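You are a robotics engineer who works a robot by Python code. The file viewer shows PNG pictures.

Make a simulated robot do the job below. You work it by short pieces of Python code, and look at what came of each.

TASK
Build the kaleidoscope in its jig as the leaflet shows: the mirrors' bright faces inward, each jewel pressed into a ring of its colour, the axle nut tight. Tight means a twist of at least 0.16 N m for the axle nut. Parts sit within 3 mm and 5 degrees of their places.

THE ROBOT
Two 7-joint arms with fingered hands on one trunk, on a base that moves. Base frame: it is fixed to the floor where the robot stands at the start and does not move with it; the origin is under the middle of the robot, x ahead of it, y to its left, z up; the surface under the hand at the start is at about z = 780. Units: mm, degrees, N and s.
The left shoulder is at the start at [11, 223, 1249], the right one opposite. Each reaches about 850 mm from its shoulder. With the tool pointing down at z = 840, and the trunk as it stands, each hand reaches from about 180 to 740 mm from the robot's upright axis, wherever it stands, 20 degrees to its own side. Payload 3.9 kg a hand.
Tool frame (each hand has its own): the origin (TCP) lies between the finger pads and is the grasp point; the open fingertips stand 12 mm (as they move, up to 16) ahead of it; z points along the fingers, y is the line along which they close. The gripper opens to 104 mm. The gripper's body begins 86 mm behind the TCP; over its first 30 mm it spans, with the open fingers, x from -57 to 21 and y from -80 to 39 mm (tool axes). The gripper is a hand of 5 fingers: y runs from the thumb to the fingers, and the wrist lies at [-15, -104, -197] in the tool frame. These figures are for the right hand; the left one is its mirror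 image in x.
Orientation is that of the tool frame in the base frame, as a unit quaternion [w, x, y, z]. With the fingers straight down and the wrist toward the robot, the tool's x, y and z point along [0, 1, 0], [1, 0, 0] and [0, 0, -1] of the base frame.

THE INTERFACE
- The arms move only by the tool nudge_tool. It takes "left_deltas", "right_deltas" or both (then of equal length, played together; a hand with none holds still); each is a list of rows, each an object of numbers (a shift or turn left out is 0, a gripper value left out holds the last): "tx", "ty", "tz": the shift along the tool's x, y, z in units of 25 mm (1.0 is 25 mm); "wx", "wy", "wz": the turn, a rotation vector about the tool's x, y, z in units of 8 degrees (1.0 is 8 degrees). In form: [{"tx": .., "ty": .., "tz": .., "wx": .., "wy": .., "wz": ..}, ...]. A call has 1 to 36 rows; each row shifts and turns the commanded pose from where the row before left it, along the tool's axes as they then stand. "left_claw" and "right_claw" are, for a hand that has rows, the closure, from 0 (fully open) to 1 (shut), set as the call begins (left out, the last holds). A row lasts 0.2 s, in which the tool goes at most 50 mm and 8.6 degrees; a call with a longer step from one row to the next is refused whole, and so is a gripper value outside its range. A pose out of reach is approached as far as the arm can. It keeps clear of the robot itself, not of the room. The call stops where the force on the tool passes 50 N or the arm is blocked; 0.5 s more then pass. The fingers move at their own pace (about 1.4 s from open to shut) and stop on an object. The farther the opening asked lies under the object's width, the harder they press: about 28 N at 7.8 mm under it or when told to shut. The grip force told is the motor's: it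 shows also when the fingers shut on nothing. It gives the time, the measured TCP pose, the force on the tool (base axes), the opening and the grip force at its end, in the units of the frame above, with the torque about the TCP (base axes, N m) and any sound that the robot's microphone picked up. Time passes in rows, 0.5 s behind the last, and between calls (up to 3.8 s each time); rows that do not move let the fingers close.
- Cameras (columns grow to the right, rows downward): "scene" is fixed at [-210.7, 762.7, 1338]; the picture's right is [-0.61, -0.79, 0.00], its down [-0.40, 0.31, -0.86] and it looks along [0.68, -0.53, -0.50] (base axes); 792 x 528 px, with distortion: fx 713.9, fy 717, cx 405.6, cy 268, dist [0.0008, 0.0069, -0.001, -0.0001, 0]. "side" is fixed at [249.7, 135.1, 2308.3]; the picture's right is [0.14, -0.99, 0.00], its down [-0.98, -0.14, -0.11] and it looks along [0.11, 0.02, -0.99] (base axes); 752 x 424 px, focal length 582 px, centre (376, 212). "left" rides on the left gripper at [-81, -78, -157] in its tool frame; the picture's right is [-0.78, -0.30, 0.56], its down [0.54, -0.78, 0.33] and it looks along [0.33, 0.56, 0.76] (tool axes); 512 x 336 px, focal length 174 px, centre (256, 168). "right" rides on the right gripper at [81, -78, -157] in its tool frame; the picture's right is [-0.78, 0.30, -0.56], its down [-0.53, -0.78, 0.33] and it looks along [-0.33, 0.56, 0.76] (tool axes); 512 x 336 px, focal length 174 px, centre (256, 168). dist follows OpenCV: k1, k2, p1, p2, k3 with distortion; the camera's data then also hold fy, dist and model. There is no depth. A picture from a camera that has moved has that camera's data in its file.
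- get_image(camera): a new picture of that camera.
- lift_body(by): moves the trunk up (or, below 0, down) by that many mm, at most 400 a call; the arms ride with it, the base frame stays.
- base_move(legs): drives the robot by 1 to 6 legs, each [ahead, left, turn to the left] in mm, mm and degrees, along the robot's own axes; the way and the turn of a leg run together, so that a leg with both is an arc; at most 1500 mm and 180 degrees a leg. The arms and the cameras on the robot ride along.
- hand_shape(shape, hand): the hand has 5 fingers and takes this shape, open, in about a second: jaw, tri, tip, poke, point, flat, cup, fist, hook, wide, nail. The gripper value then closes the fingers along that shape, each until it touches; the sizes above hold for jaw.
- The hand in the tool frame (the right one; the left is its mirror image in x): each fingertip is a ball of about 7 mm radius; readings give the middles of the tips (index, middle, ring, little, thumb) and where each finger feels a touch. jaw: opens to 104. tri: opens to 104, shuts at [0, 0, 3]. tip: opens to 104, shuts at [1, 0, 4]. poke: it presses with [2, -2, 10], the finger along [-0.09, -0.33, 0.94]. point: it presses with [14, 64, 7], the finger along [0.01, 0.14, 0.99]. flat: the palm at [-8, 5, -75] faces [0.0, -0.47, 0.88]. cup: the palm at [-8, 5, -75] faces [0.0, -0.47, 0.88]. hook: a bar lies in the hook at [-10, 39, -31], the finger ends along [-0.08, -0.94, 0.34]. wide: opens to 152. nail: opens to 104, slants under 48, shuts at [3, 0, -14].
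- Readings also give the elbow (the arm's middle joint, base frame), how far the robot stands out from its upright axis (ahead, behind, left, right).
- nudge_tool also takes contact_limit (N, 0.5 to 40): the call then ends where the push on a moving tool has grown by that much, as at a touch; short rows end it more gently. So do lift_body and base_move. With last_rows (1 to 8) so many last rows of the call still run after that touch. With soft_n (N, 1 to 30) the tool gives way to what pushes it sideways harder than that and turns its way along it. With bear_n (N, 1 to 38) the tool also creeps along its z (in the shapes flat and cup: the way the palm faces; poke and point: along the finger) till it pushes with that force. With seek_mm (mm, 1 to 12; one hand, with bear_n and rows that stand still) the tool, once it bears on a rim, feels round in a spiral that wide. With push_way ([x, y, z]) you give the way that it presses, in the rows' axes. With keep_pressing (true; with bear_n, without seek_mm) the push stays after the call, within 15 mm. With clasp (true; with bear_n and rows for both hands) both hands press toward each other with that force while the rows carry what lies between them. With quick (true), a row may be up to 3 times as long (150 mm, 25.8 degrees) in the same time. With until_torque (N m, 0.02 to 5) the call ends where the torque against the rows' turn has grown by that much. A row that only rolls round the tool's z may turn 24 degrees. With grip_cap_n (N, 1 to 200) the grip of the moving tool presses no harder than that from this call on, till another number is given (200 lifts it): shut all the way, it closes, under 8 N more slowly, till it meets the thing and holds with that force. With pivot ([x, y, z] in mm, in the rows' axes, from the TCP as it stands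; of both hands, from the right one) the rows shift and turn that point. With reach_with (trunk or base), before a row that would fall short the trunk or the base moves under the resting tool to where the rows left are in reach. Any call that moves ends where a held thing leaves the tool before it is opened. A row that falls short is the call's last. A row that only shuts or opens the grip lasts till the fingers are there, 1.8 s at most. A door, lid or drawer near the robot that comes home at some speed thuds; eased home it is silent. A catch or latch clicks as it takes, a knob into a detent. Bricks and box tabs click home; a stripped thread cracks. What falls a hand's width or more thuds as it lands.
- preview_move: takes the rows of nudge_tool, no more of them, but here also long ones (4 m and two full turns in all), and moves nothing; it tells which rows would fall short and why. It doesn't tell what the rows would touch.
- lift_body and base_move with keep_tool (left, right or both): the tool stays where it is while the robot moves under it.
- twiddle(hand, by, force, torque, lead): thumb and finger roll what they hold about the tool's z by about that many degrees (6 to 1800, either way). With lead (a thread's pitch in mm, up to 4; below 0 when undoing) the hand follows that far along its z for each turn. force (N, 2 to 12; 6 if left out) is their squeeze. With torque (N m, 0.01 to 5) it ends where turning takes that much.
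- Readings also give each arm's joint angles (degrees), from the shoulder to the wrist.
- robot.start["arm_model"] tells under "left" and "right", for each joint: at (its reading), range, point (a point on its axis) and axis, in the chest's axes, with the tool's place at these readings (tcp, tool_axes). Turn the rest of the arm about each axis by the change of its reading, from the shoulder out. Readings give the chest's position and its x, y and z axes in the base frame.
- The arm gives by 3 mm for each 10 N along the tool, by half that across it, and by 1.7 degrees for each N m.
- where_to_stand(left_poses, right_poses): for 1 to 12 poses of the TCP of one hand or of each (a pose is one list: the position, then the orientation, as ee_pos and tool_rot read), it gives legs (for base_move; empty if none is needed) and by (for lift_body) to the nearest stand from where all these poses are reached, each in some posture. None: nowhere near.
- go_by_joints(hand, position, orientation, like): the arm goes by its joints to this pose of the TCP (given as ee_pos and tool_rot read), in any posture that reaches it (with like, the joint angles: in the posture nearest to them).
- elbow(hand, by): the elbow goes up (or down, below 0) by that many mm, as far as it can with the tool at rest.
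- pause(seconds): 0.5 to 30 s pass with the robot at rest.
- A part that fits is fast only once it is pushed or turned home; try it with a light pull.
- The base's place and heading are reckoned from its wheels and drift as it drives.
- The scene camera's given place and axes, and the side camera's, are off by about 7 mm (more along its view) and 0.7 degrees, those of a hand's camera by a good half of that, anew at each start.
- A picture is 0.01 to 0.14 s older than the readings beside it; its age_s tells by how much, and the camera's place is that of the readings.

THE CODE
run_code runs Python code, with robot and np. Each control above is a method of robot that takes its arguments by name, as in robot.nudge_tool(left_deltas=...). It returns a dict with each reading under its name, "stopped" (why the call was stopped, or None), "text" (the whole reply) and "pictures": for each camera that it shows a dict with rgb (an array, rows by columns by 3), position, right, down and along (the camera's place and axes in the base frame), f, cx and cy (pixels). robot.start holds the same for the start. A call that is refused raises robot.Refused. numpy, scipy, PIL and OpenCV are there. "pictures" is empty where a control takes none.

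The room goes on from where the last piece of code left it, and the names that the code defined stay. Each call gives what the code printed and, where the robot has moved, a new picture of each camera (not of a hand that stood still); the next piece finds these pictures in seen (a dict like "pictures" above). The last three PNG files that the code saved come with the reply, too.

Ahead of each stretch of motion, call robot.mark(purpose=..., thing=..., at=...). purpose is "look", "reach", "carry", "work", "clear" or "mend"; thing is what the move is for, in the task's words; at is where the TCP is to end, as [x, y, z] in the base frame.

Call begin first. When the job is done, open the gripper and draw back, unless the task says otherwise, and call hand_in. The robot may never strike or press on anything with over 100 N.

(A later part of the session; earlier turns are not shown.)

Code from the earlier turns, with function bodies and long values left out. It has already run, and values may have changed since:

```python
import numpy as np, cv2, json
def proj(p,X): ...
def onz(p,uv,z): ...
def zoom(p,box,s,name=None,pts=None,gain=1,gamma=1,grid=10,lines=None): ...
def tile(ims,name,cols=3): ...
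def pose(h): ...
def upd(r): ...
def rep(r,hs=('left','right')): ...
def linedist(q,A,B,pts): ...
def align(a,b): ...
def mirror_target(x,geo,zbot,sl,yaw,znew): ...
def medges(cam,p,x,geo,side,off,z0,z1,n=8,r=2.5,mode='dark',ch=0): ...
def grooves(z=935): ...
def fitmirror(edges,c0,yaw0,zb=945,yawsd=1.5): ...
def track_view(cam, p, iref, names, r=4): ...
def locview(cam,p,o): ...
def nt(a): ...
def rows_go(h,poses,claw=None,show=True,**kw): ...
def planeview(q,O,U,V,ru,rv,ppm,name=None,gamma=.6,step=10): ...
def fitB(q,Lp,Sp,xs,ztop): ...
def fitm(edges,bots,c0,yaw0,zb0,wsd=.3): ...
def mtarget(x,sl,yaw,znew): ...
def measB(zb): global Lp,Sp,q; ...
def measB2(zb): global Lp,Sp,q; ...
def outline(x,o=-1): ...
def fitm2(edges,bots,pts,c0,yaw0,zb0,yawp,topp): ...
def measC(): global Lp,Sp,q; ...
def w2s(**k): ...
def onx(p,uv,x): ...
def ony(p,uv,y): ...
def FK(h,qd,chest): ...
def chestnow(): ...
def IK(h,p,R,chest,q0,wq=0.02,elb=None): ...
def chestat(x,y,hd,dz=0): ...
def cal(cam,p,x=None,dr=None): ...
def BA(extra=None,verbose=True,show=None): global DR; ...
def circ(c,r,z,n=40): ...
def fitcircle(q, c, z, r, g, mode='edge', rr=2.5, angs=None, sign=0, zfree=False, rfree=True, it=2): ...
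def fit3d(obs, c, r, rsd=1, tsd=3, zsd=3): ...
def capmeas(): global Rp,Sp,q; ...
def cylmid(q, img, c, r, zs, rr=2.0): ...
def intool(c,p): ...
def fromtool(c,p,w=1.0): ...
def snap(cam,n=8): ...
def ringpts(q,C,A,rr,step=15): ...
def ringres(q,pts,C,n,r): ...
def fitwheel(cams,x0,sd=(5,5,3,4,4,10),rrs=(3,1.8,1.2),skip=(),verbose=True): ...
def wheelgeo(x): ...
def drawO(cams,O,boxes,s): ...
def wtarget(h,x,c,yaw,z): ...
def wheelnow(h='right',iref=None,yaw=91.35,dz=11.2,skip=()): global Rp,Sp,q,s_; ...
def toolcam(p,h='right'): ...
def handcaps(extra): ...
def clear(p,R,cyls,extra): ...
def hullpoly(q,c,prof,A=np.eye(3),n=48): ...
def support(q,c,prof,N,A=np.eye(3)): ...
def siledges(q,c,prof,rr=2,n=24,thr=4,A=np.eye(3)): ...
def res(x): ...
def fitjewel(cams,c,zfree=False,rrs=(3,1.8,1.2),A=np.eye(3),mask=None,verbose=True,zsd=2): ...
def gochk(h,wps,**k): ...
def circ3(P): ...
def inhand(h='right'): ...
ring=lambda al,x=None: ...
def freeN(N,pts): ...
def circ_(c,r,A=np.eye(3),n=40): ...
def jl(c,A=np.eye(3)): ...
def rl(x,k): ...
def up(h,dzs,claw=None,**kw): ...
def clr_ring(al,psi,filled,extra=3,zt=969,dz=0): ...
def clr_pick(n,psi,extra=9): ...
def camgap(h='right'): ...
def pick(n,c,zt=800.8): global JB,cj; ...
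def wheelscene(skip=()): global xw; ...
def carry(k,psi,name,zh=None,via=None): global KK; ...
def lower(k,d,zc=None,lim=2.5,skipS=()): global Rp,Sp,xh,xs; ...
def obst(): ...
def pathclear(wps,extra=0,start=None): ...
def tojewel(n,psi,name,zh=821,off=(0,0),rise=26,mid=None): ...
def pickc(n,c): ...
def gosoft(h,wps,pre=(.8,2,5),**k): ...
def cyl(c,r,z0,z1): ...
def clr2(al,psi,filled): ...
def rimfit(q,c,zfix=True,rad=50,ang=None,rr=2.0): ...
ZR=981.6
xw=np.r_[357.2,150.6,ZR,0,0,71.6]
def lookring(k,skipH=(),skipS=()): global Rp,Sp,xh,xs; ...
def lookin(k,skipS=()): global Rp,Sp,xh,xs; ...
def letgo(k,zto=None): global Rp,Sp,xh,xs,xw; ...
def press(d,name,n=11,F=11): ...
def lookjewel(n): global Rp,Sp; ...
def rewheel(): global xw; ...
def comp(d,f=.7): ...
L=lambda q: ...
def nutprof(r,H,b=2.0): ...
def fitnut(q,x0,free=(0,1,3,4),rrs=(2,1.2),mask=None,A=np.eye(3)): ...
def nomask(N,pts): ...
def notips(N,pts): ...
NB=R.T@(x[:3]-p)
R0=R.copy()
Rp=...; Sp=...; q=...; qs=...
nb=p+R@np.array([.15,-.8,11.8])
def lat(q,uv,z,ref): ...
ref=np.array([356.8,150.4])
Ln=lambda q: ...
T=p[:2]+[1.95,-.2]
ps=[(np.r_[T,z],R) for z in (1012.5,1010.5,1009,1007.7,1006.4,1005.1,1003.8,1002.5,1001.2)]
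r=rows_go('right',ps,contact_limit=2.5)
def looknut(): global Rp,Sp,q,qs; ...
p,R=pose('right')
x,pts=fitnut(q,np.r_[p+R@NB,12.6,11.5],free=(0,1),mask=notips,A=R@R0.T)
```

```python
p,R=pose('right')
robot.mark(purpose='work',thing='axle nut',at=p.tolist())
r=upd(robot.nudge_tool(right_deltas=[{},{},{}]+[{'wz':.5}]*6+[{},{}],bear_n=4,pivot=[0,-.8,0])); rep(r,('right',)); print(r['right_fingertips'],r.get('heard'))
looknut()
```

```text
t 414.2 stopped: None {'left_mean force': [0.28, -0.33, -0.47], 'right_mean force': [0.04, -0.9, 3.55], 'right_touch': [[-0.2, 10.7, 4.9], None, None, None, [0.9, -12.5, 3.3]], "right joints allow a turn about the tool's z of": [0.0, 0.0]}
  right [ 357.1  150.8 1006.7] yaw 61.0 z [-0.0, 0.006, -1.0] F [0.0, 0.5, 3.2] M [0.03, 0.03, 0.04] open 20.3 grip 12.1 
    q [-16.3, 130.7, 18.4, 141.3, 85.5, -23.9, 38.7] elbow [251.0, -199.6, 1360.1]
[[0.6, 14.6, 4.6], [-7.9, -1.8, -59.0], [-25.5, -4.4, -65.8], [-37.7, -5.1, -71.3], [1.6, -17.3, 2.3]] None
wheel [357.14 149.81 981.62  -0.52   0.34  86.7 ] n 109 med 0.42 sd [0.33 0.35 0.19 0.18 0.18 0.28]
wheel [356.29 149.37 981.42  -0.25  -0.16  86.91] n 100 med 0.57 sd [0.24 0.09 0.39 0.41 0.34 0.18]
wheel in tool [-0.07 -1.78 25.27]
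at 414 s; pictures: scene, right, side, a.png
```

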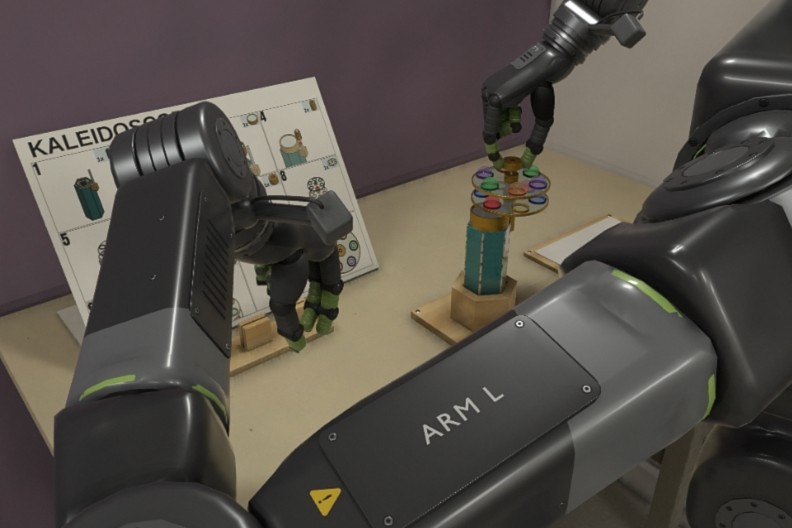

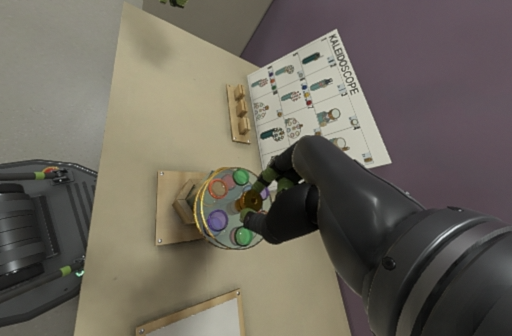

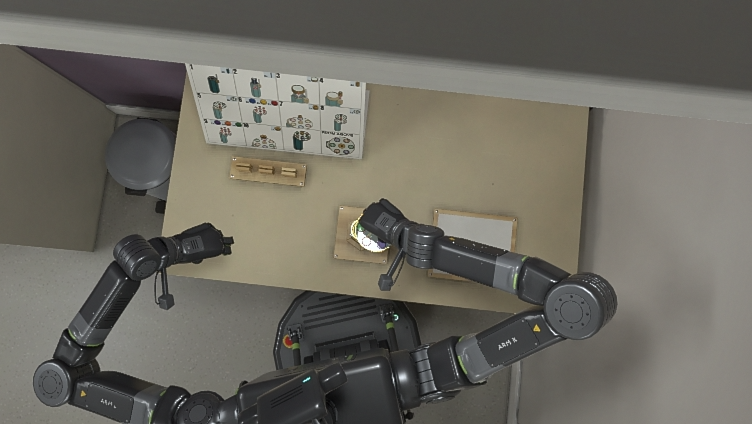

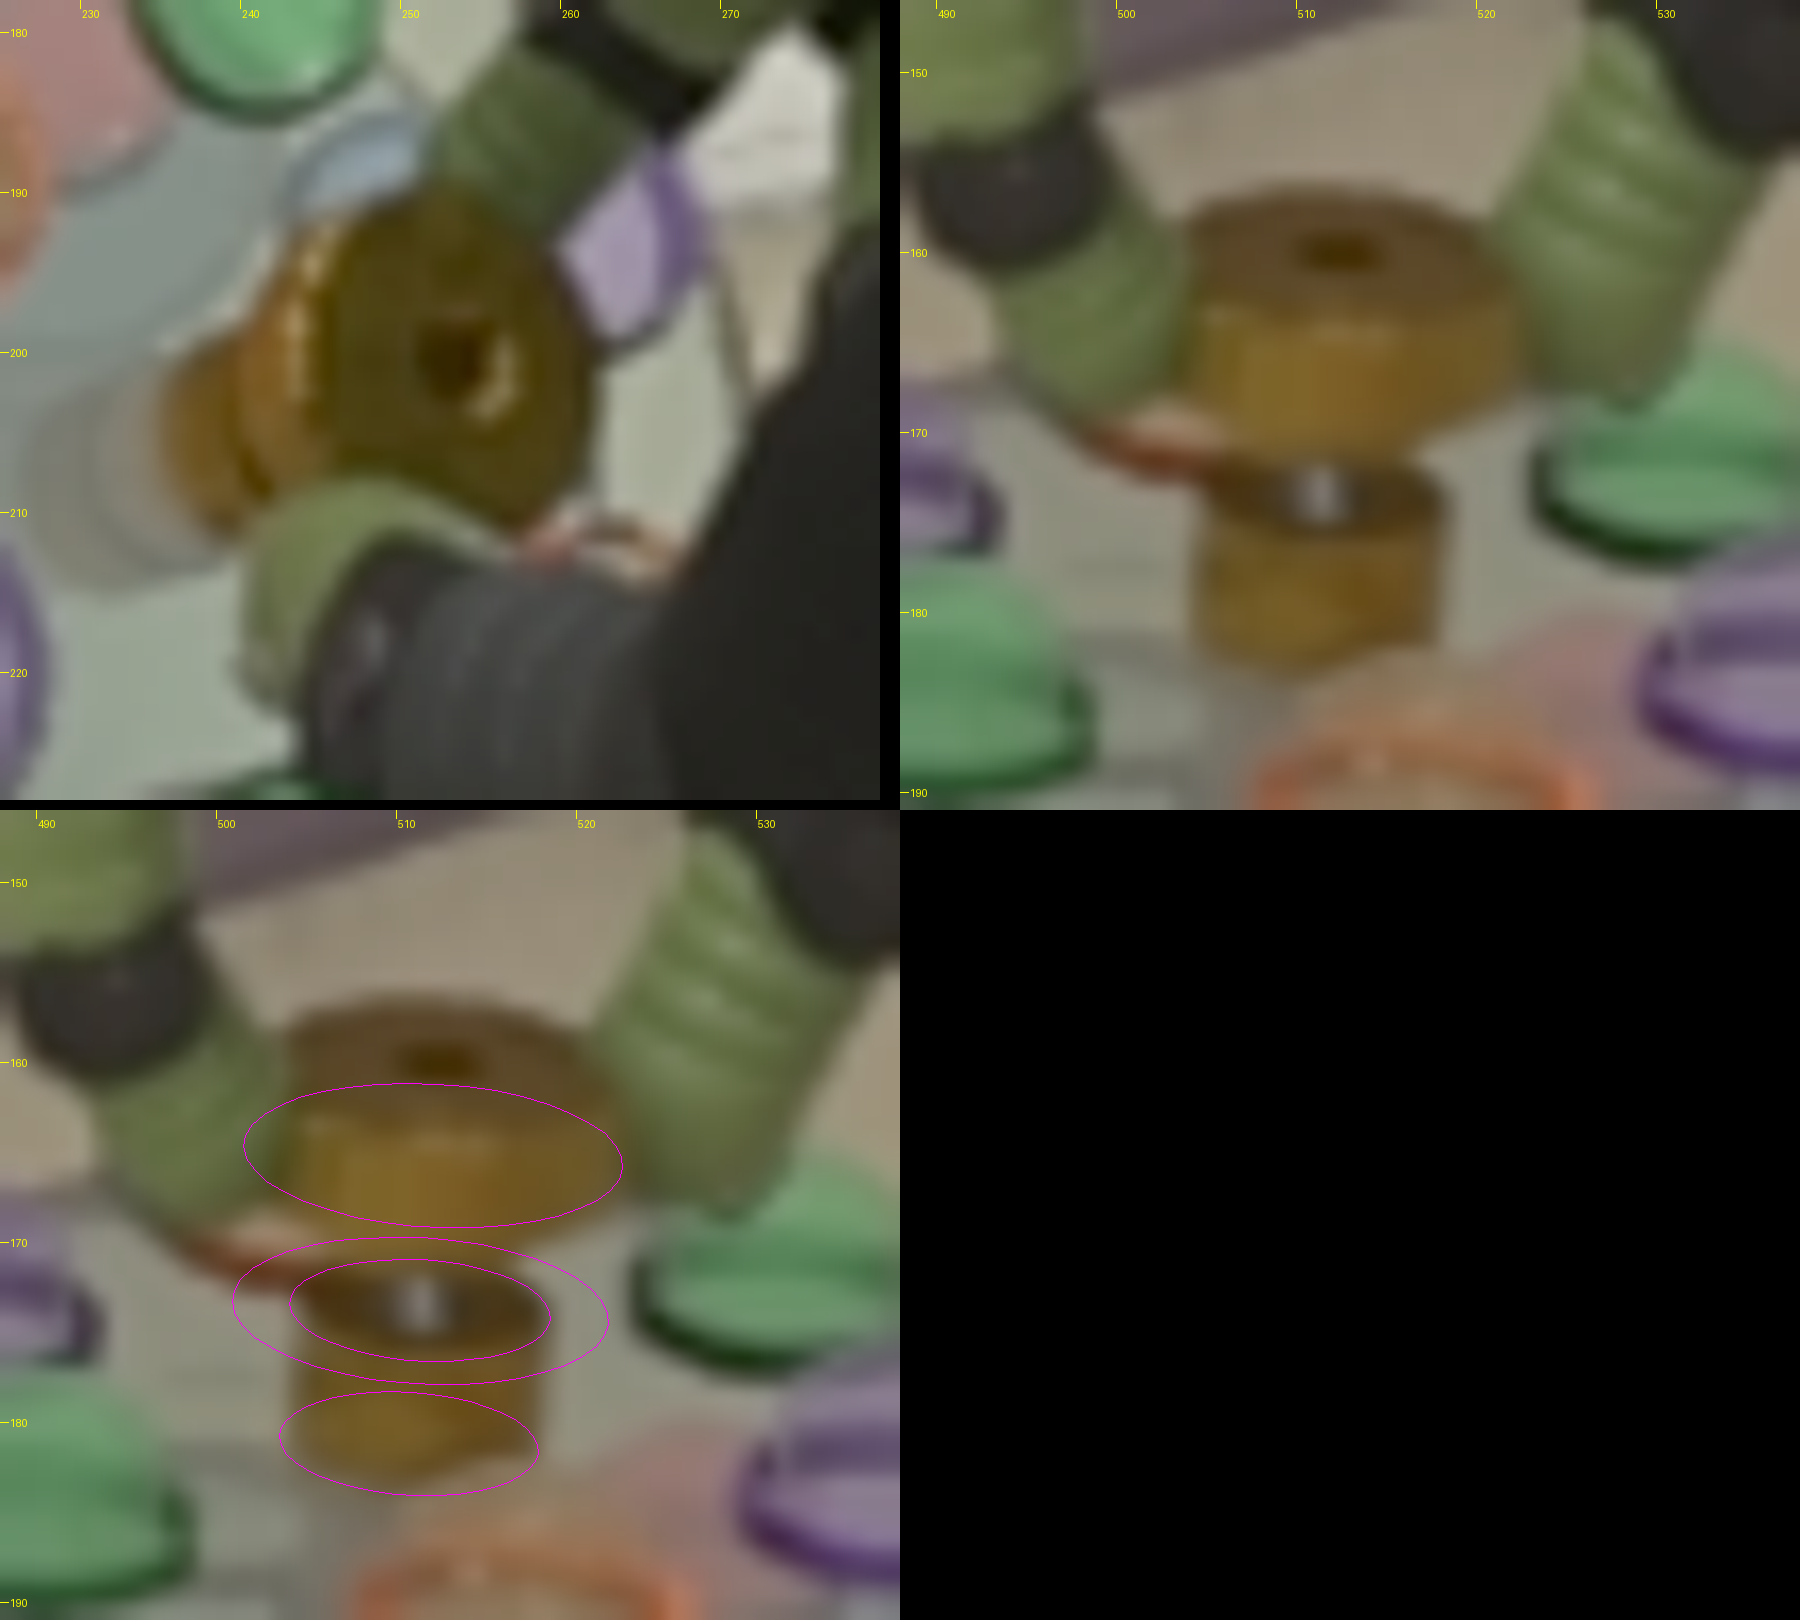

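```python
p,R=pose('right')
robot.mark(purpose='work',thing='axle nut',at=(p-[0,0,1.5]).tolist())
r=upd(robot.twiddle(hand='right',by=360,force=6,torque=0.2,lead=1.0)); rep(r,('right',)); print(r['right_fingertips'],r.get('heard')); print(r['text'][:600])
looknut()
```

```text
t 434.7 stopped: None {'fingers rolled': 363.0, 'strokes': 10}
  right [ 357.8  149.8 1006. ] yaw 61.0 z [0.002, 0.006, -1.0] F [0.6, -1.2, -0.8] M [0.01, -0.01, -0.02] open 25.1 grip 0.1 
    q [-16.7, 130.6, 18.3, 141.4, 84.6, -23.9, 39.3] elbow [250.2, -199.4, 1360.1]
[[6.8, 18.3, 4.5], [-7.9, -3.1, -51.9], [-25.4, -6.0, -59.4], [-37.4, -7.1, -64.7], [-6.7, -20.1, 3.0]] None
t: 434.7
left_ee_pos: [258.5, 509.1, 962.2]
left_tool_rot: [0.001, 0.971, 0.238, -0.001]
left_wrist_force: [-0.1, 0.3, -0.1]
left_moment: [-0.02, 0.0, -0.01]
left_opening: 14.3
left_gripper_force: 0.0
left_shape: tri
left_fingertips: [[-8.5, 15.4, 4.8], [9.4, 14.7, 4.1], [25.2, -7.1, -56.0], [35.7, -8.1, -61.9], [-0.2, -15.5, 3.2]]
left_joint angles: [59.9, 64.6, -50.6, 119.8, 102.9, -73.1, -33.4]
left_elbow: [-40.6, 736.5, 1090.4]
right_ee_pos: [357.8, 149.8, 1006.0]
right_tool_rot: [0.0, 0.25, 0.968, 0.003]
right_wrist_force: [0.6, -1.2, -0.8]
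right_moment: [0.01, -0.01, -0.02]
right_opening
wheel [356.56 149.68 981.59  -0.49   0.24  85.68] n 111 med 0.46 sd [0.32 0.35 0.19 0.18 0.19 0.3 ]
wheel [356.96 148.86 981.82  -0.64  -0.02  85.45] n 105 med 0.62 sd [0.26 0.08 0.42 0.42 0.33 0.16]
wheel in tool [ 0.25 -1.37 24.17]
at 435 s; pictures: scene, right, side, a.png
```

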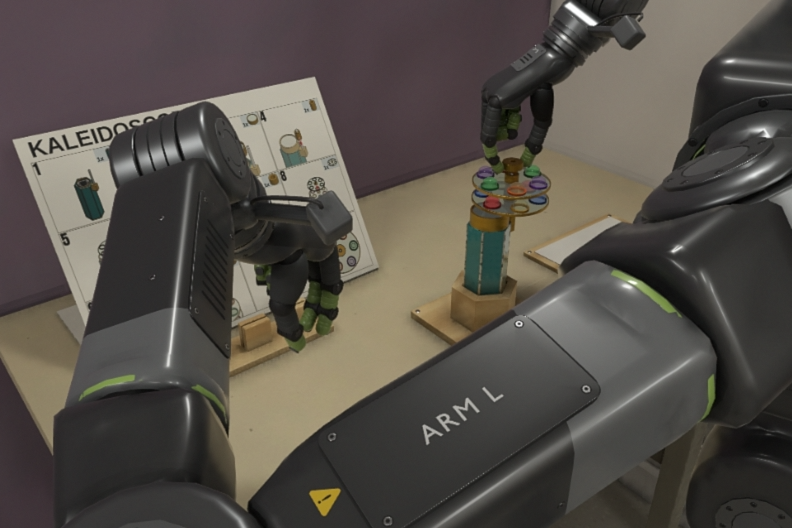

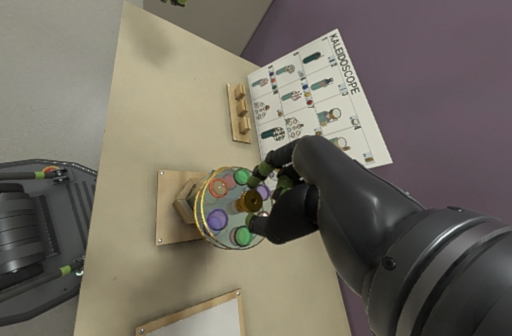

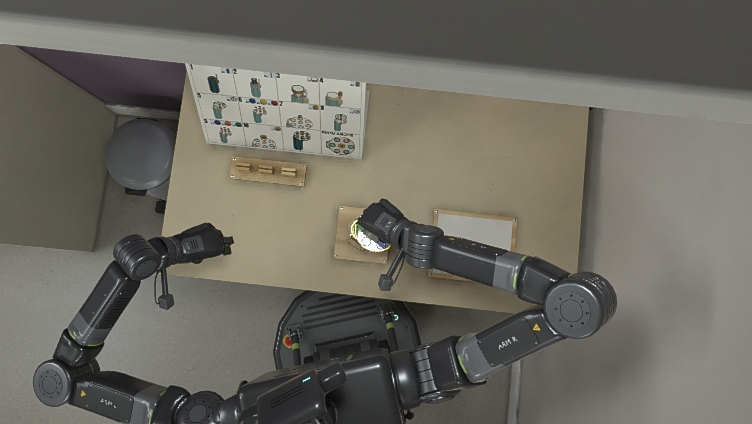

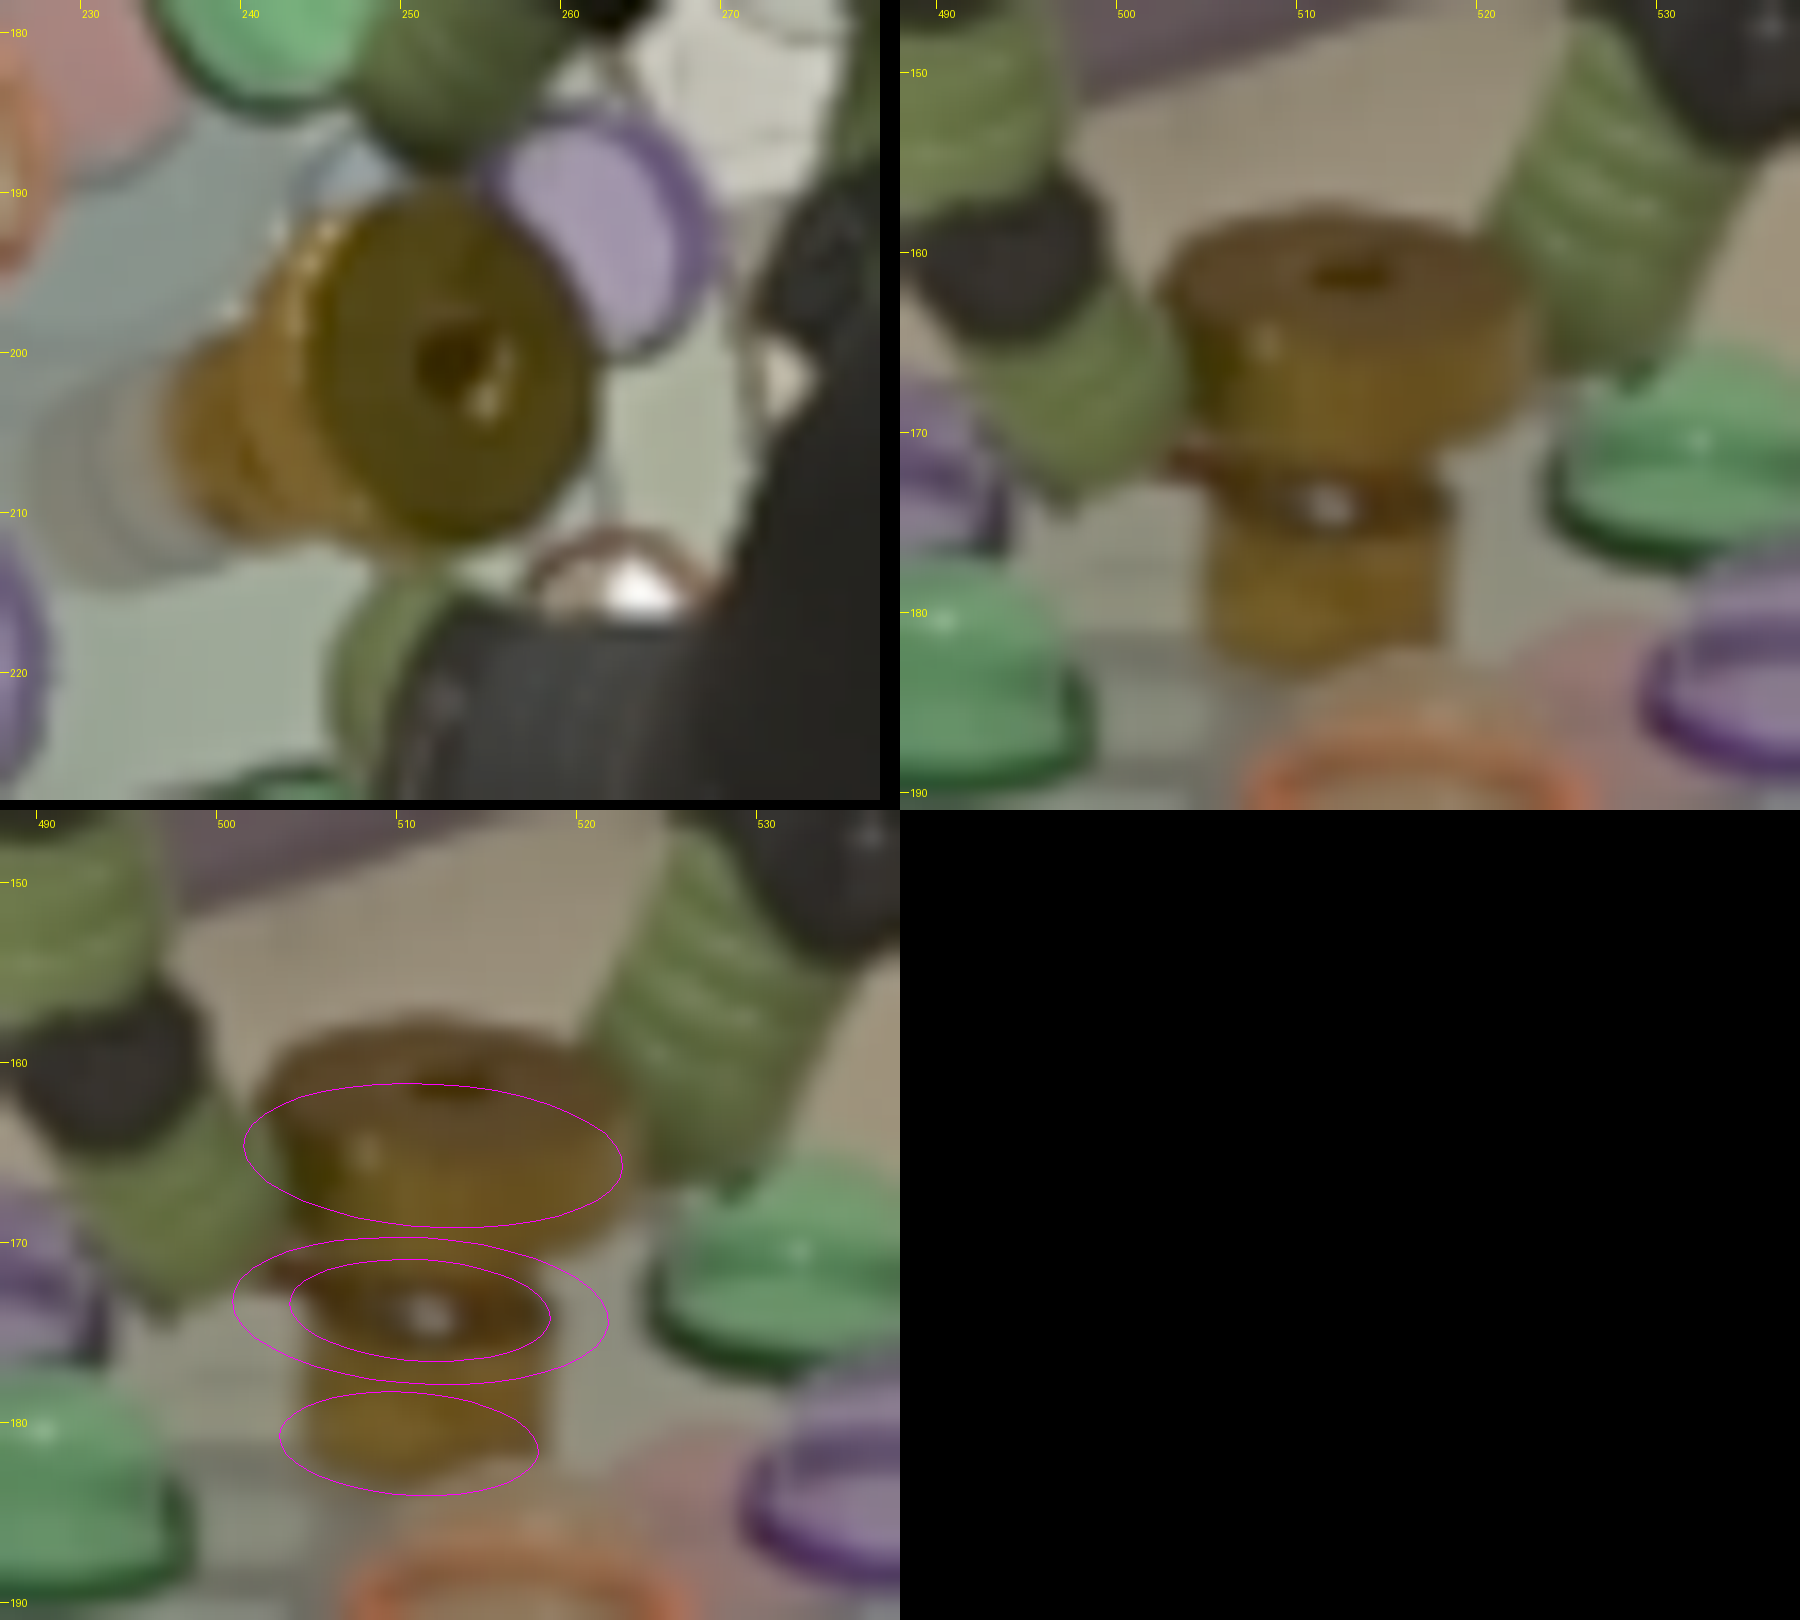

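```python
p,R=pose('right')
robot.mark(purpose='work',thing='axle nut',at=(p-[0,0,3]).tolist())
r=upd(robot.twiddle(hand='right',by=720,force=6,torque=0.2,lead=1.5)); rep(r,('right',)); print(r['right_fingertips'],r.get('heard')); print(r['text'][-500:])
looknut()
```

```text
t 495.2 stopped: the twist at the wrist rose to the torque asked for {'right_touch': [None, None, None, None, [-4.7, -30.9, 11.5]], 'fingers rolled': 713.0, 'strokes': 18}
  right [ 357.9  149.9 1001.2] yaw 79.8 z [-0.004, 0.004, -1.0] F [-0.5, 0.3, 0.4] M [-0.03, 0.01, 0.01] open 42.4 grip 0.1 
    q [-24.9, 121.4, 26.6, 135.1, 111.4, -30.4, -6.5] elbow [268.8, -224.5, 1307.3]
[[0.2, 27.9, 3.2], [-8.5, -2.6, -47.5], [-24.7, -6.8, -55.2], [-35.5, -8.2, -62.7], [0.3, -28.7, 3.1]] None
uch: [-, -, -, -, [-4.7, -30.9, 11.5]]
right_joint angles: [-24.9, 121.4, 26.6, 135.1, 111.4, -30.4, -6.5]
right_elbow: [268.8, -224.5, 1307.3]
trunk travel left (down, up): [-276.0, 116.0]
robot x, y, heading: [-15.2, 202.7, 20.0]
stands out: [430.0, 381.0, 589.0, 576.0]
chest position: [-30.6, 194.4, 1161.2]
chest axes: [[0.9385, 0.3417, -0.0497], [-0.3422, 0.9396, -0.0002], [0.0466, 0.0172, 0.9988]]
fingers rolled: 713.0
strokes: 18
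stopped: the twist at the wrist rose to the torque asked for
wheel [356.52 149.02 981.63   3.7   -4.48  92.27] n 74 med 1.39 sd [0.38 0.43 0.2  0.25 0.25 0.58]
wheel [355.6  149.17 981.78  -0.11  -2.56 100.53] n 99 med 0.58 sd [0.21 0.14 0.4  0.35 0.42 0.17]
wheel in tool [ 2.05 -1.2  19.42]
at 495 s; pictures: scene, right, side, a.png
```

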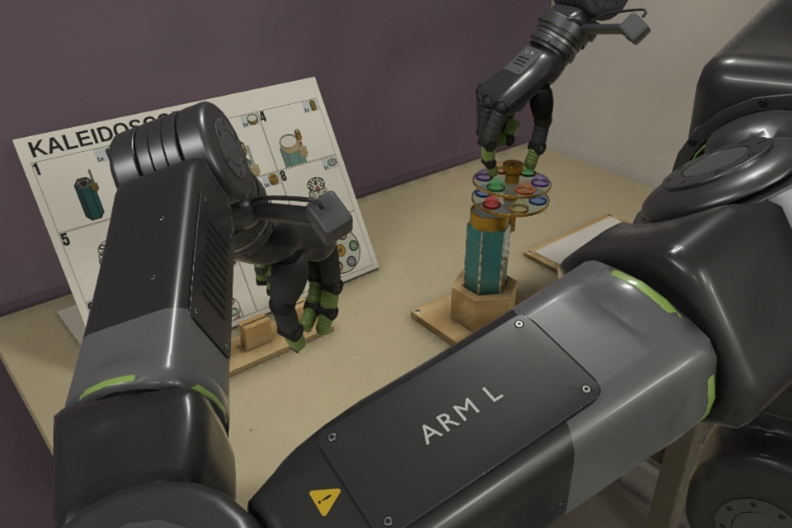

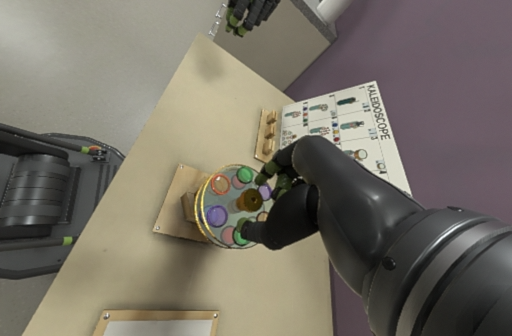

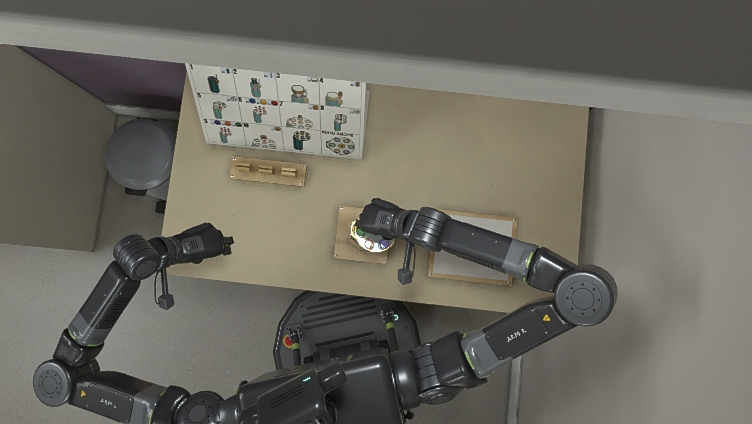

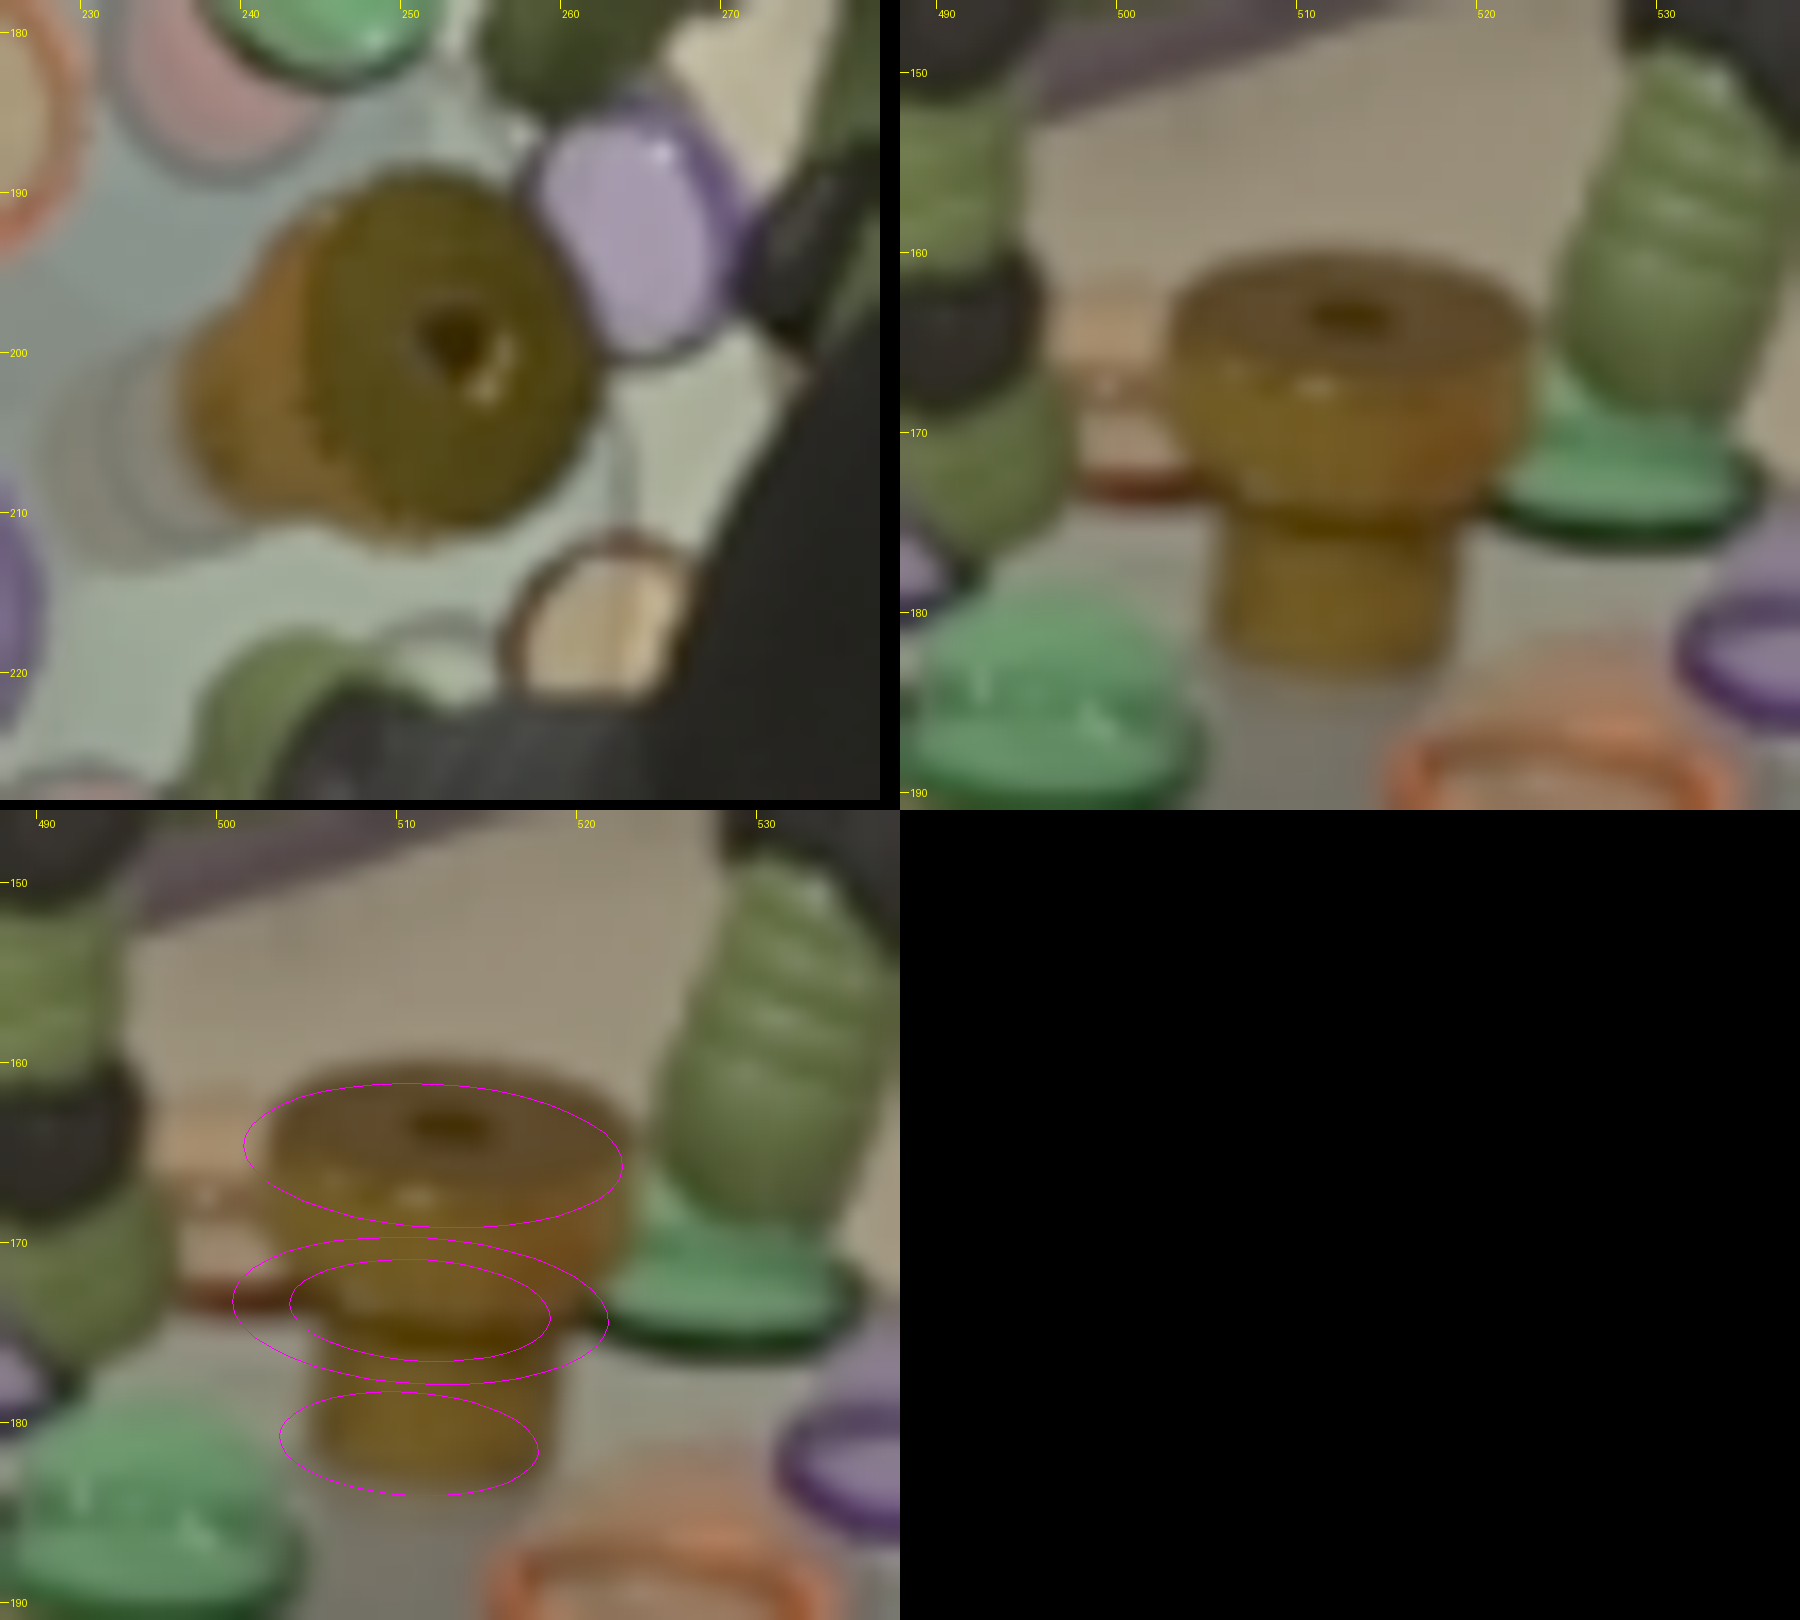

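```python
p,R=pose('right')
xw[5]=100.5
xs_,_=fitwheel([qs],np.r_[356.3,149.6,ZR,0,0,100.5],sd=(1,1,.2,2,2,4))
print('scene hub',cylmid(qs,Sp['rgb'],ref,9,[983,985,987],2)); print('scene nut',cylmid(qs,Sp['rgb'],ref,13,[996,998],2))
print('hole ray',[ (z,lat(qs,(513.0,163.5),z,ref)[:2]) for z in (1002,1003,1004)])
for zb in (990.5,991.7):
    x,pts=fitnut(q,np.r_[356.2,149.6,zb,12.7,11.8],free=(0,1),mask=lambda N,P:P[:,0]>243); print('in tool',R.T@(x[:3]-p))
c=np.array([356.2,149.6])
ims=[zoom(Sp,(496,154,530,188),26,gamma=.7,lines=[hullpoly(qs,np.r_[c,zb],nutprof(13,12,1.2)),proj(qs,circ_(np.r_[c,990],9))]) for zb in (990.2,991.7)]
tile([zoom(Sp,(496,154,530,188),26,gamma=.7)]+ims+[zoom(Rp,(230,180,270,220),22,gamma=.7,pts=pts)],'a.png',2)
Lp=snap('left',16); ql=cal('left',Lp); print(proj(ql,[356,150,995]))
```

```text
wheel [355.79 149.48 981.58   0.14  -2.16 100.63] n 109 med 0.51 sd [0.32 0.35 0.19 0.18 0.17 0.32]
scene hub (array([0.73, 0.68]), array([-1.52, -1.5 , -1.5 ]), array([8.72, 8.7 , 8.65]))
scene nut (array([0.73, 0.68]), array([-1.3 ,  0.08]), array([12.85, 14.38]))
hole ray [(1002, (np.float64(-0.9842297122593235), np.float64(4.361099517995329))), (1003, (np.float64(-0.9813314009414281), np.float64(1.8711180482443817))), (1004, (np.float64(-0.9784330896235386), np.float64(-0.6188634215067258)))]
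nut [357.33 150.56 990.5   12.7   11.8 ] n 26 med 0.76
in tool [ 0.63  0.51 10.7 ]
nut [356.54 150.06 991.7   12.7   11.8 ] n 26 med 0.42
in tool [ 1.33 -0.12  9.51]
[[222.99   7.71]]
at 495 s; pictures: a.png
```

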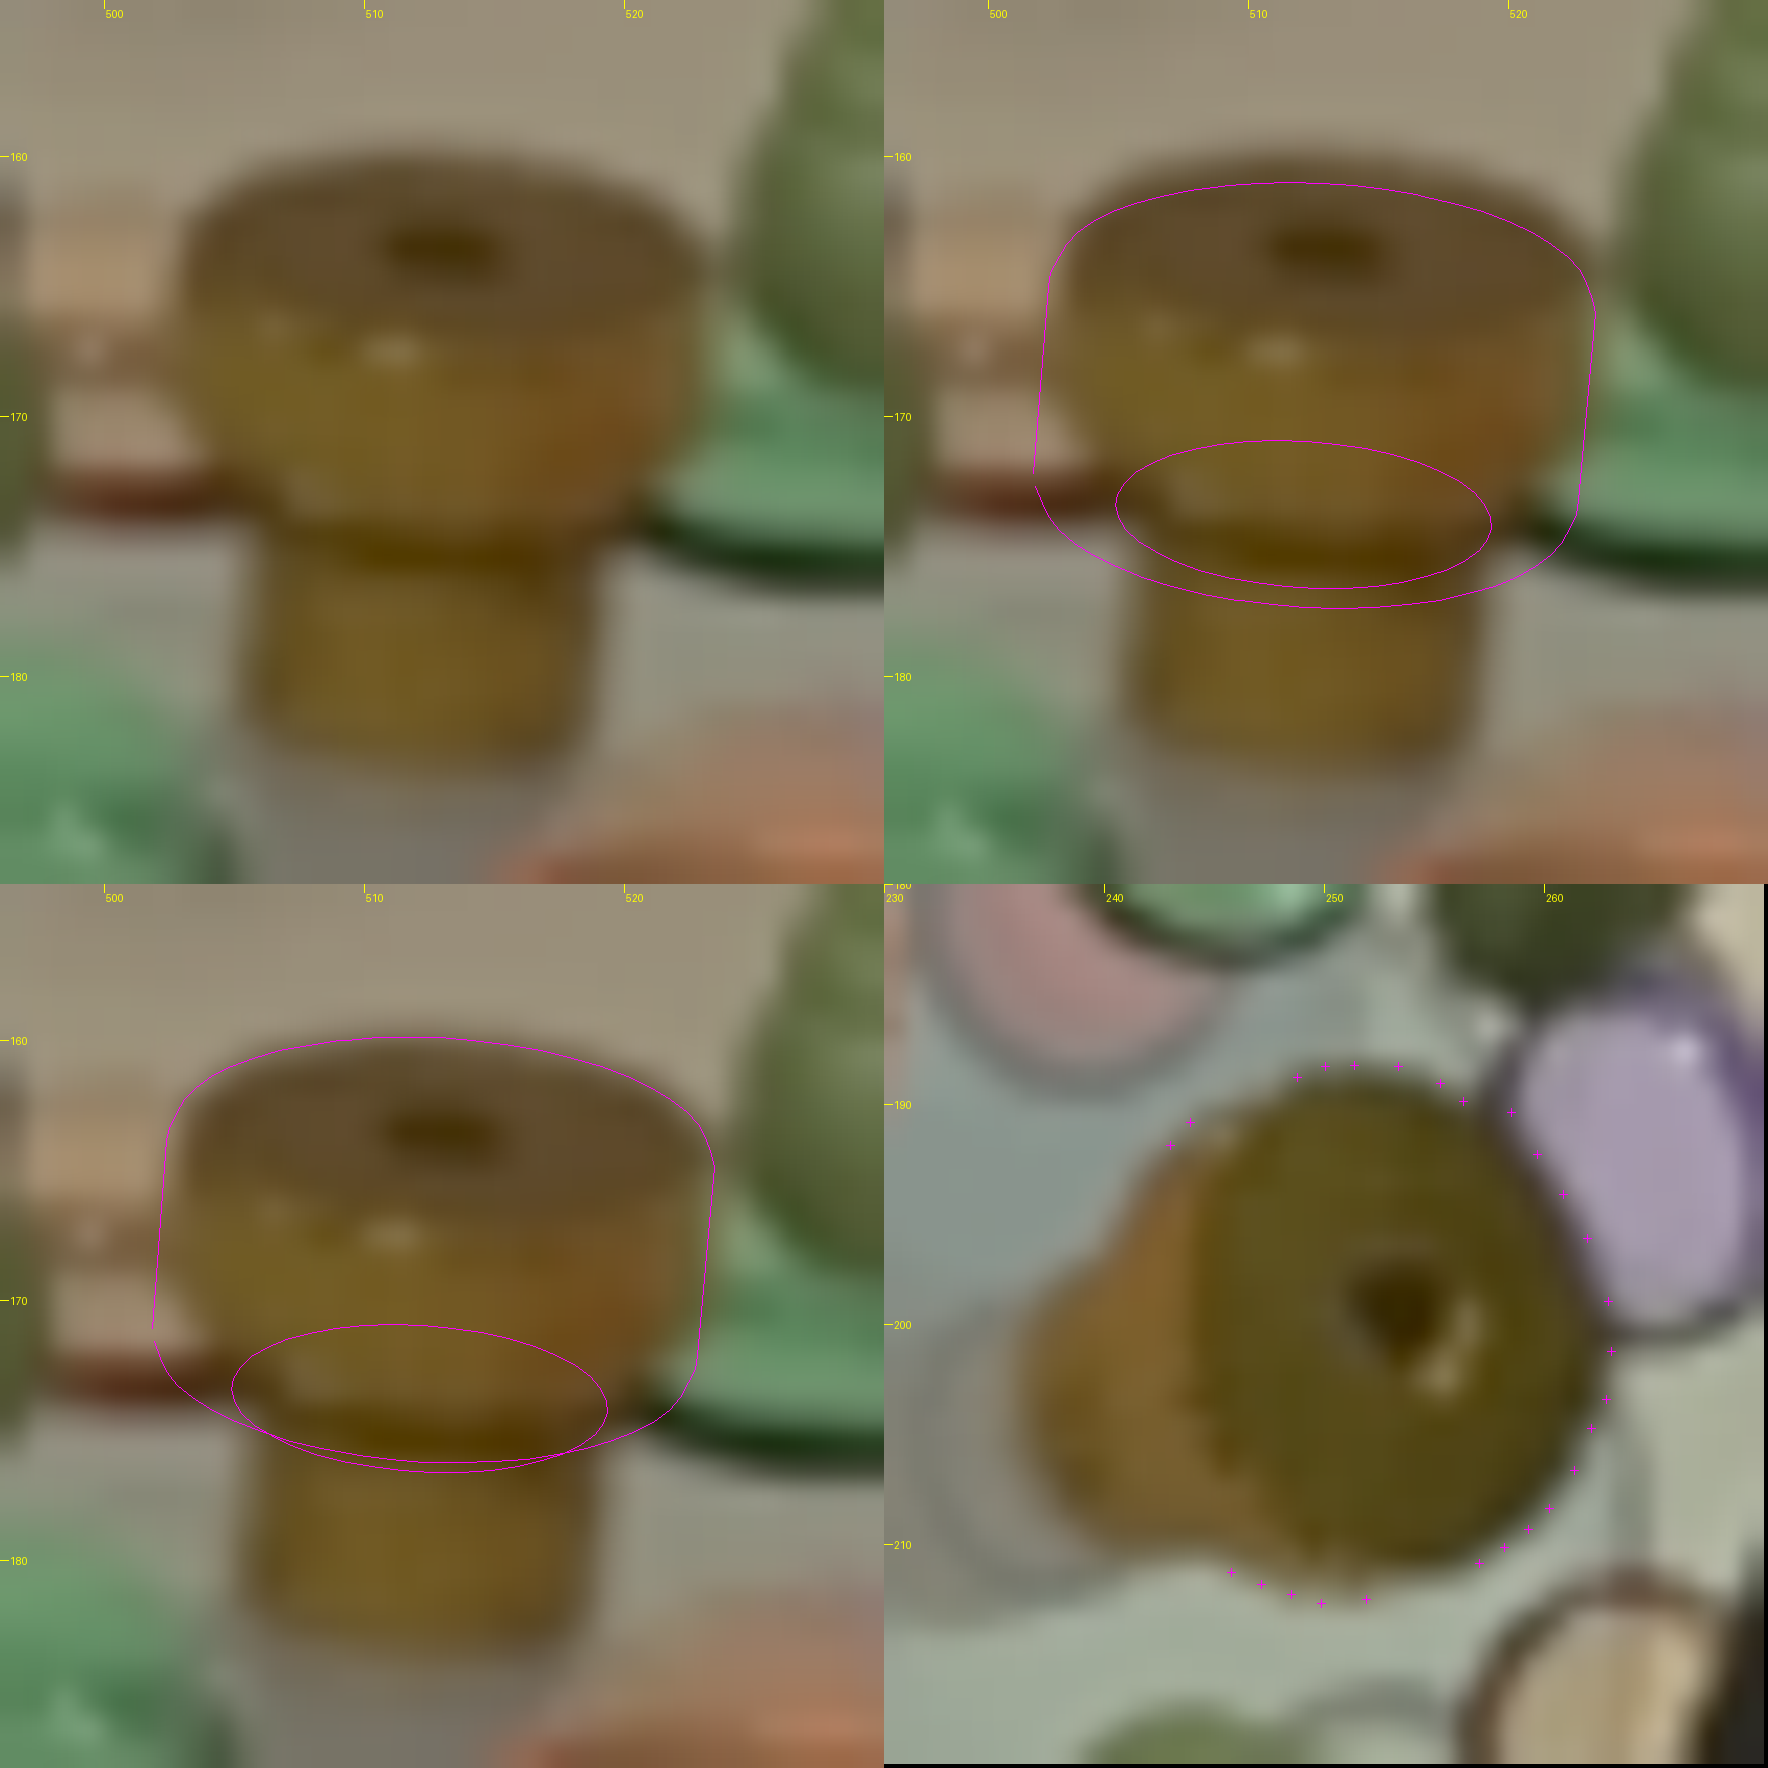

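```python
p,R=pose('right')
robot.mark(purpose='work',thing='axle nut',at=(p+R@[.9,.6,-1.5]).tolist())
r=upd(robot.nudge_tool(right_deltas=[{'tx':.9/25,'ty':.6/25,'tz':-1.5/25}]+[{}]*5,right_claw=1.0,grip_cap_n=18)); rep(r,('right',)); print(r['right_fingertips'])
M0=np.array(r['right_moment'])
if r.get('right_touch') and r['right_touch'][0] and r['right_touch'][4]:
    r=upd(robot.nudge_tool(right_deltas=[{'wz':1.5/8}]*16,until_torque=0.2,pivot=[.4,-.8,0])); rep(r,('right',)); print(r['right_fingertips'],r.get('heard'))
looknut()
```

```text
t 497.0 stopped: None {'left_mean force': [-0.1, 0.08, -0.18], 'right_mean force': [0.4, 0.42, 0.13], 'right_touch': [[1.6, 12.4, 3.8], None, None, None, [1.2, -12.8, 2.0]], "right joints allow a turn about the tool's z of": [10.0, -140.0]}
  right [ 357.7  150.2 1001.9] yaw 79.7 z [-0.006, 0.005, -1.0] F [2.9, 0.2, 0.2] M [0.01, -0.02, -0.02] open 21.9 grip 7.3 
    q [-24.6, 121.4, 26.6, 135.3, 111.5, -30.5, -6.2] elbow [268.3, -225.5, 1309.2]
[[1.8, 16.6, 3.3], [-9.5, -2.6, -53.0], [-25.4, -7.6, -59.7], [-36.0, -7.7, -65.7], [-0.1, -18.3, 1.2]]
t 501.2 stopped: None {'right_touch': [[1.6, 11.4, 4.0], None, None, None, [-0.4, -13.4, 1.2]], "right joints allow a turn about the tool's z of": [0.0, 0.0]}
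  right [ 357.8  149.7 1002.2] yaw 55.9 z [-0.001, 0.004, -1.0] F [2.3, -2.0, -0.4] M [-0.02, -0.01, 0.06] open 20.7 grip 17.9 
    q [-16.7, 131.9, 18.7, 143.1, 76.0, -25.7, 53.0] elbow [254.2, -194.1, 1364.6]
[[2.9, 15.5, 4.4], [-8.7, -2.4, -58.6], [-24.7, -5.0, -65.9], [-36.3, -6.0, -71.1], [-1.4, -17.4, 1.6]] None
wheel [355.32 150.17 981.58  -0.45   0.27 100.66] n 100 med 0.36 sd [0.33 0.35 0.19 0.19 0.15 0.28]
wheel [355.29 149.26 980.91  -0.4    0.25 100.68] n 95 med 0.43 sd [0.27 0.09 0.47 0.44 0.39 0.17]
wheel in tool [ 1.77 -1.84 21.29]
at 501 s; pictures: scene, right, side, a.png
```

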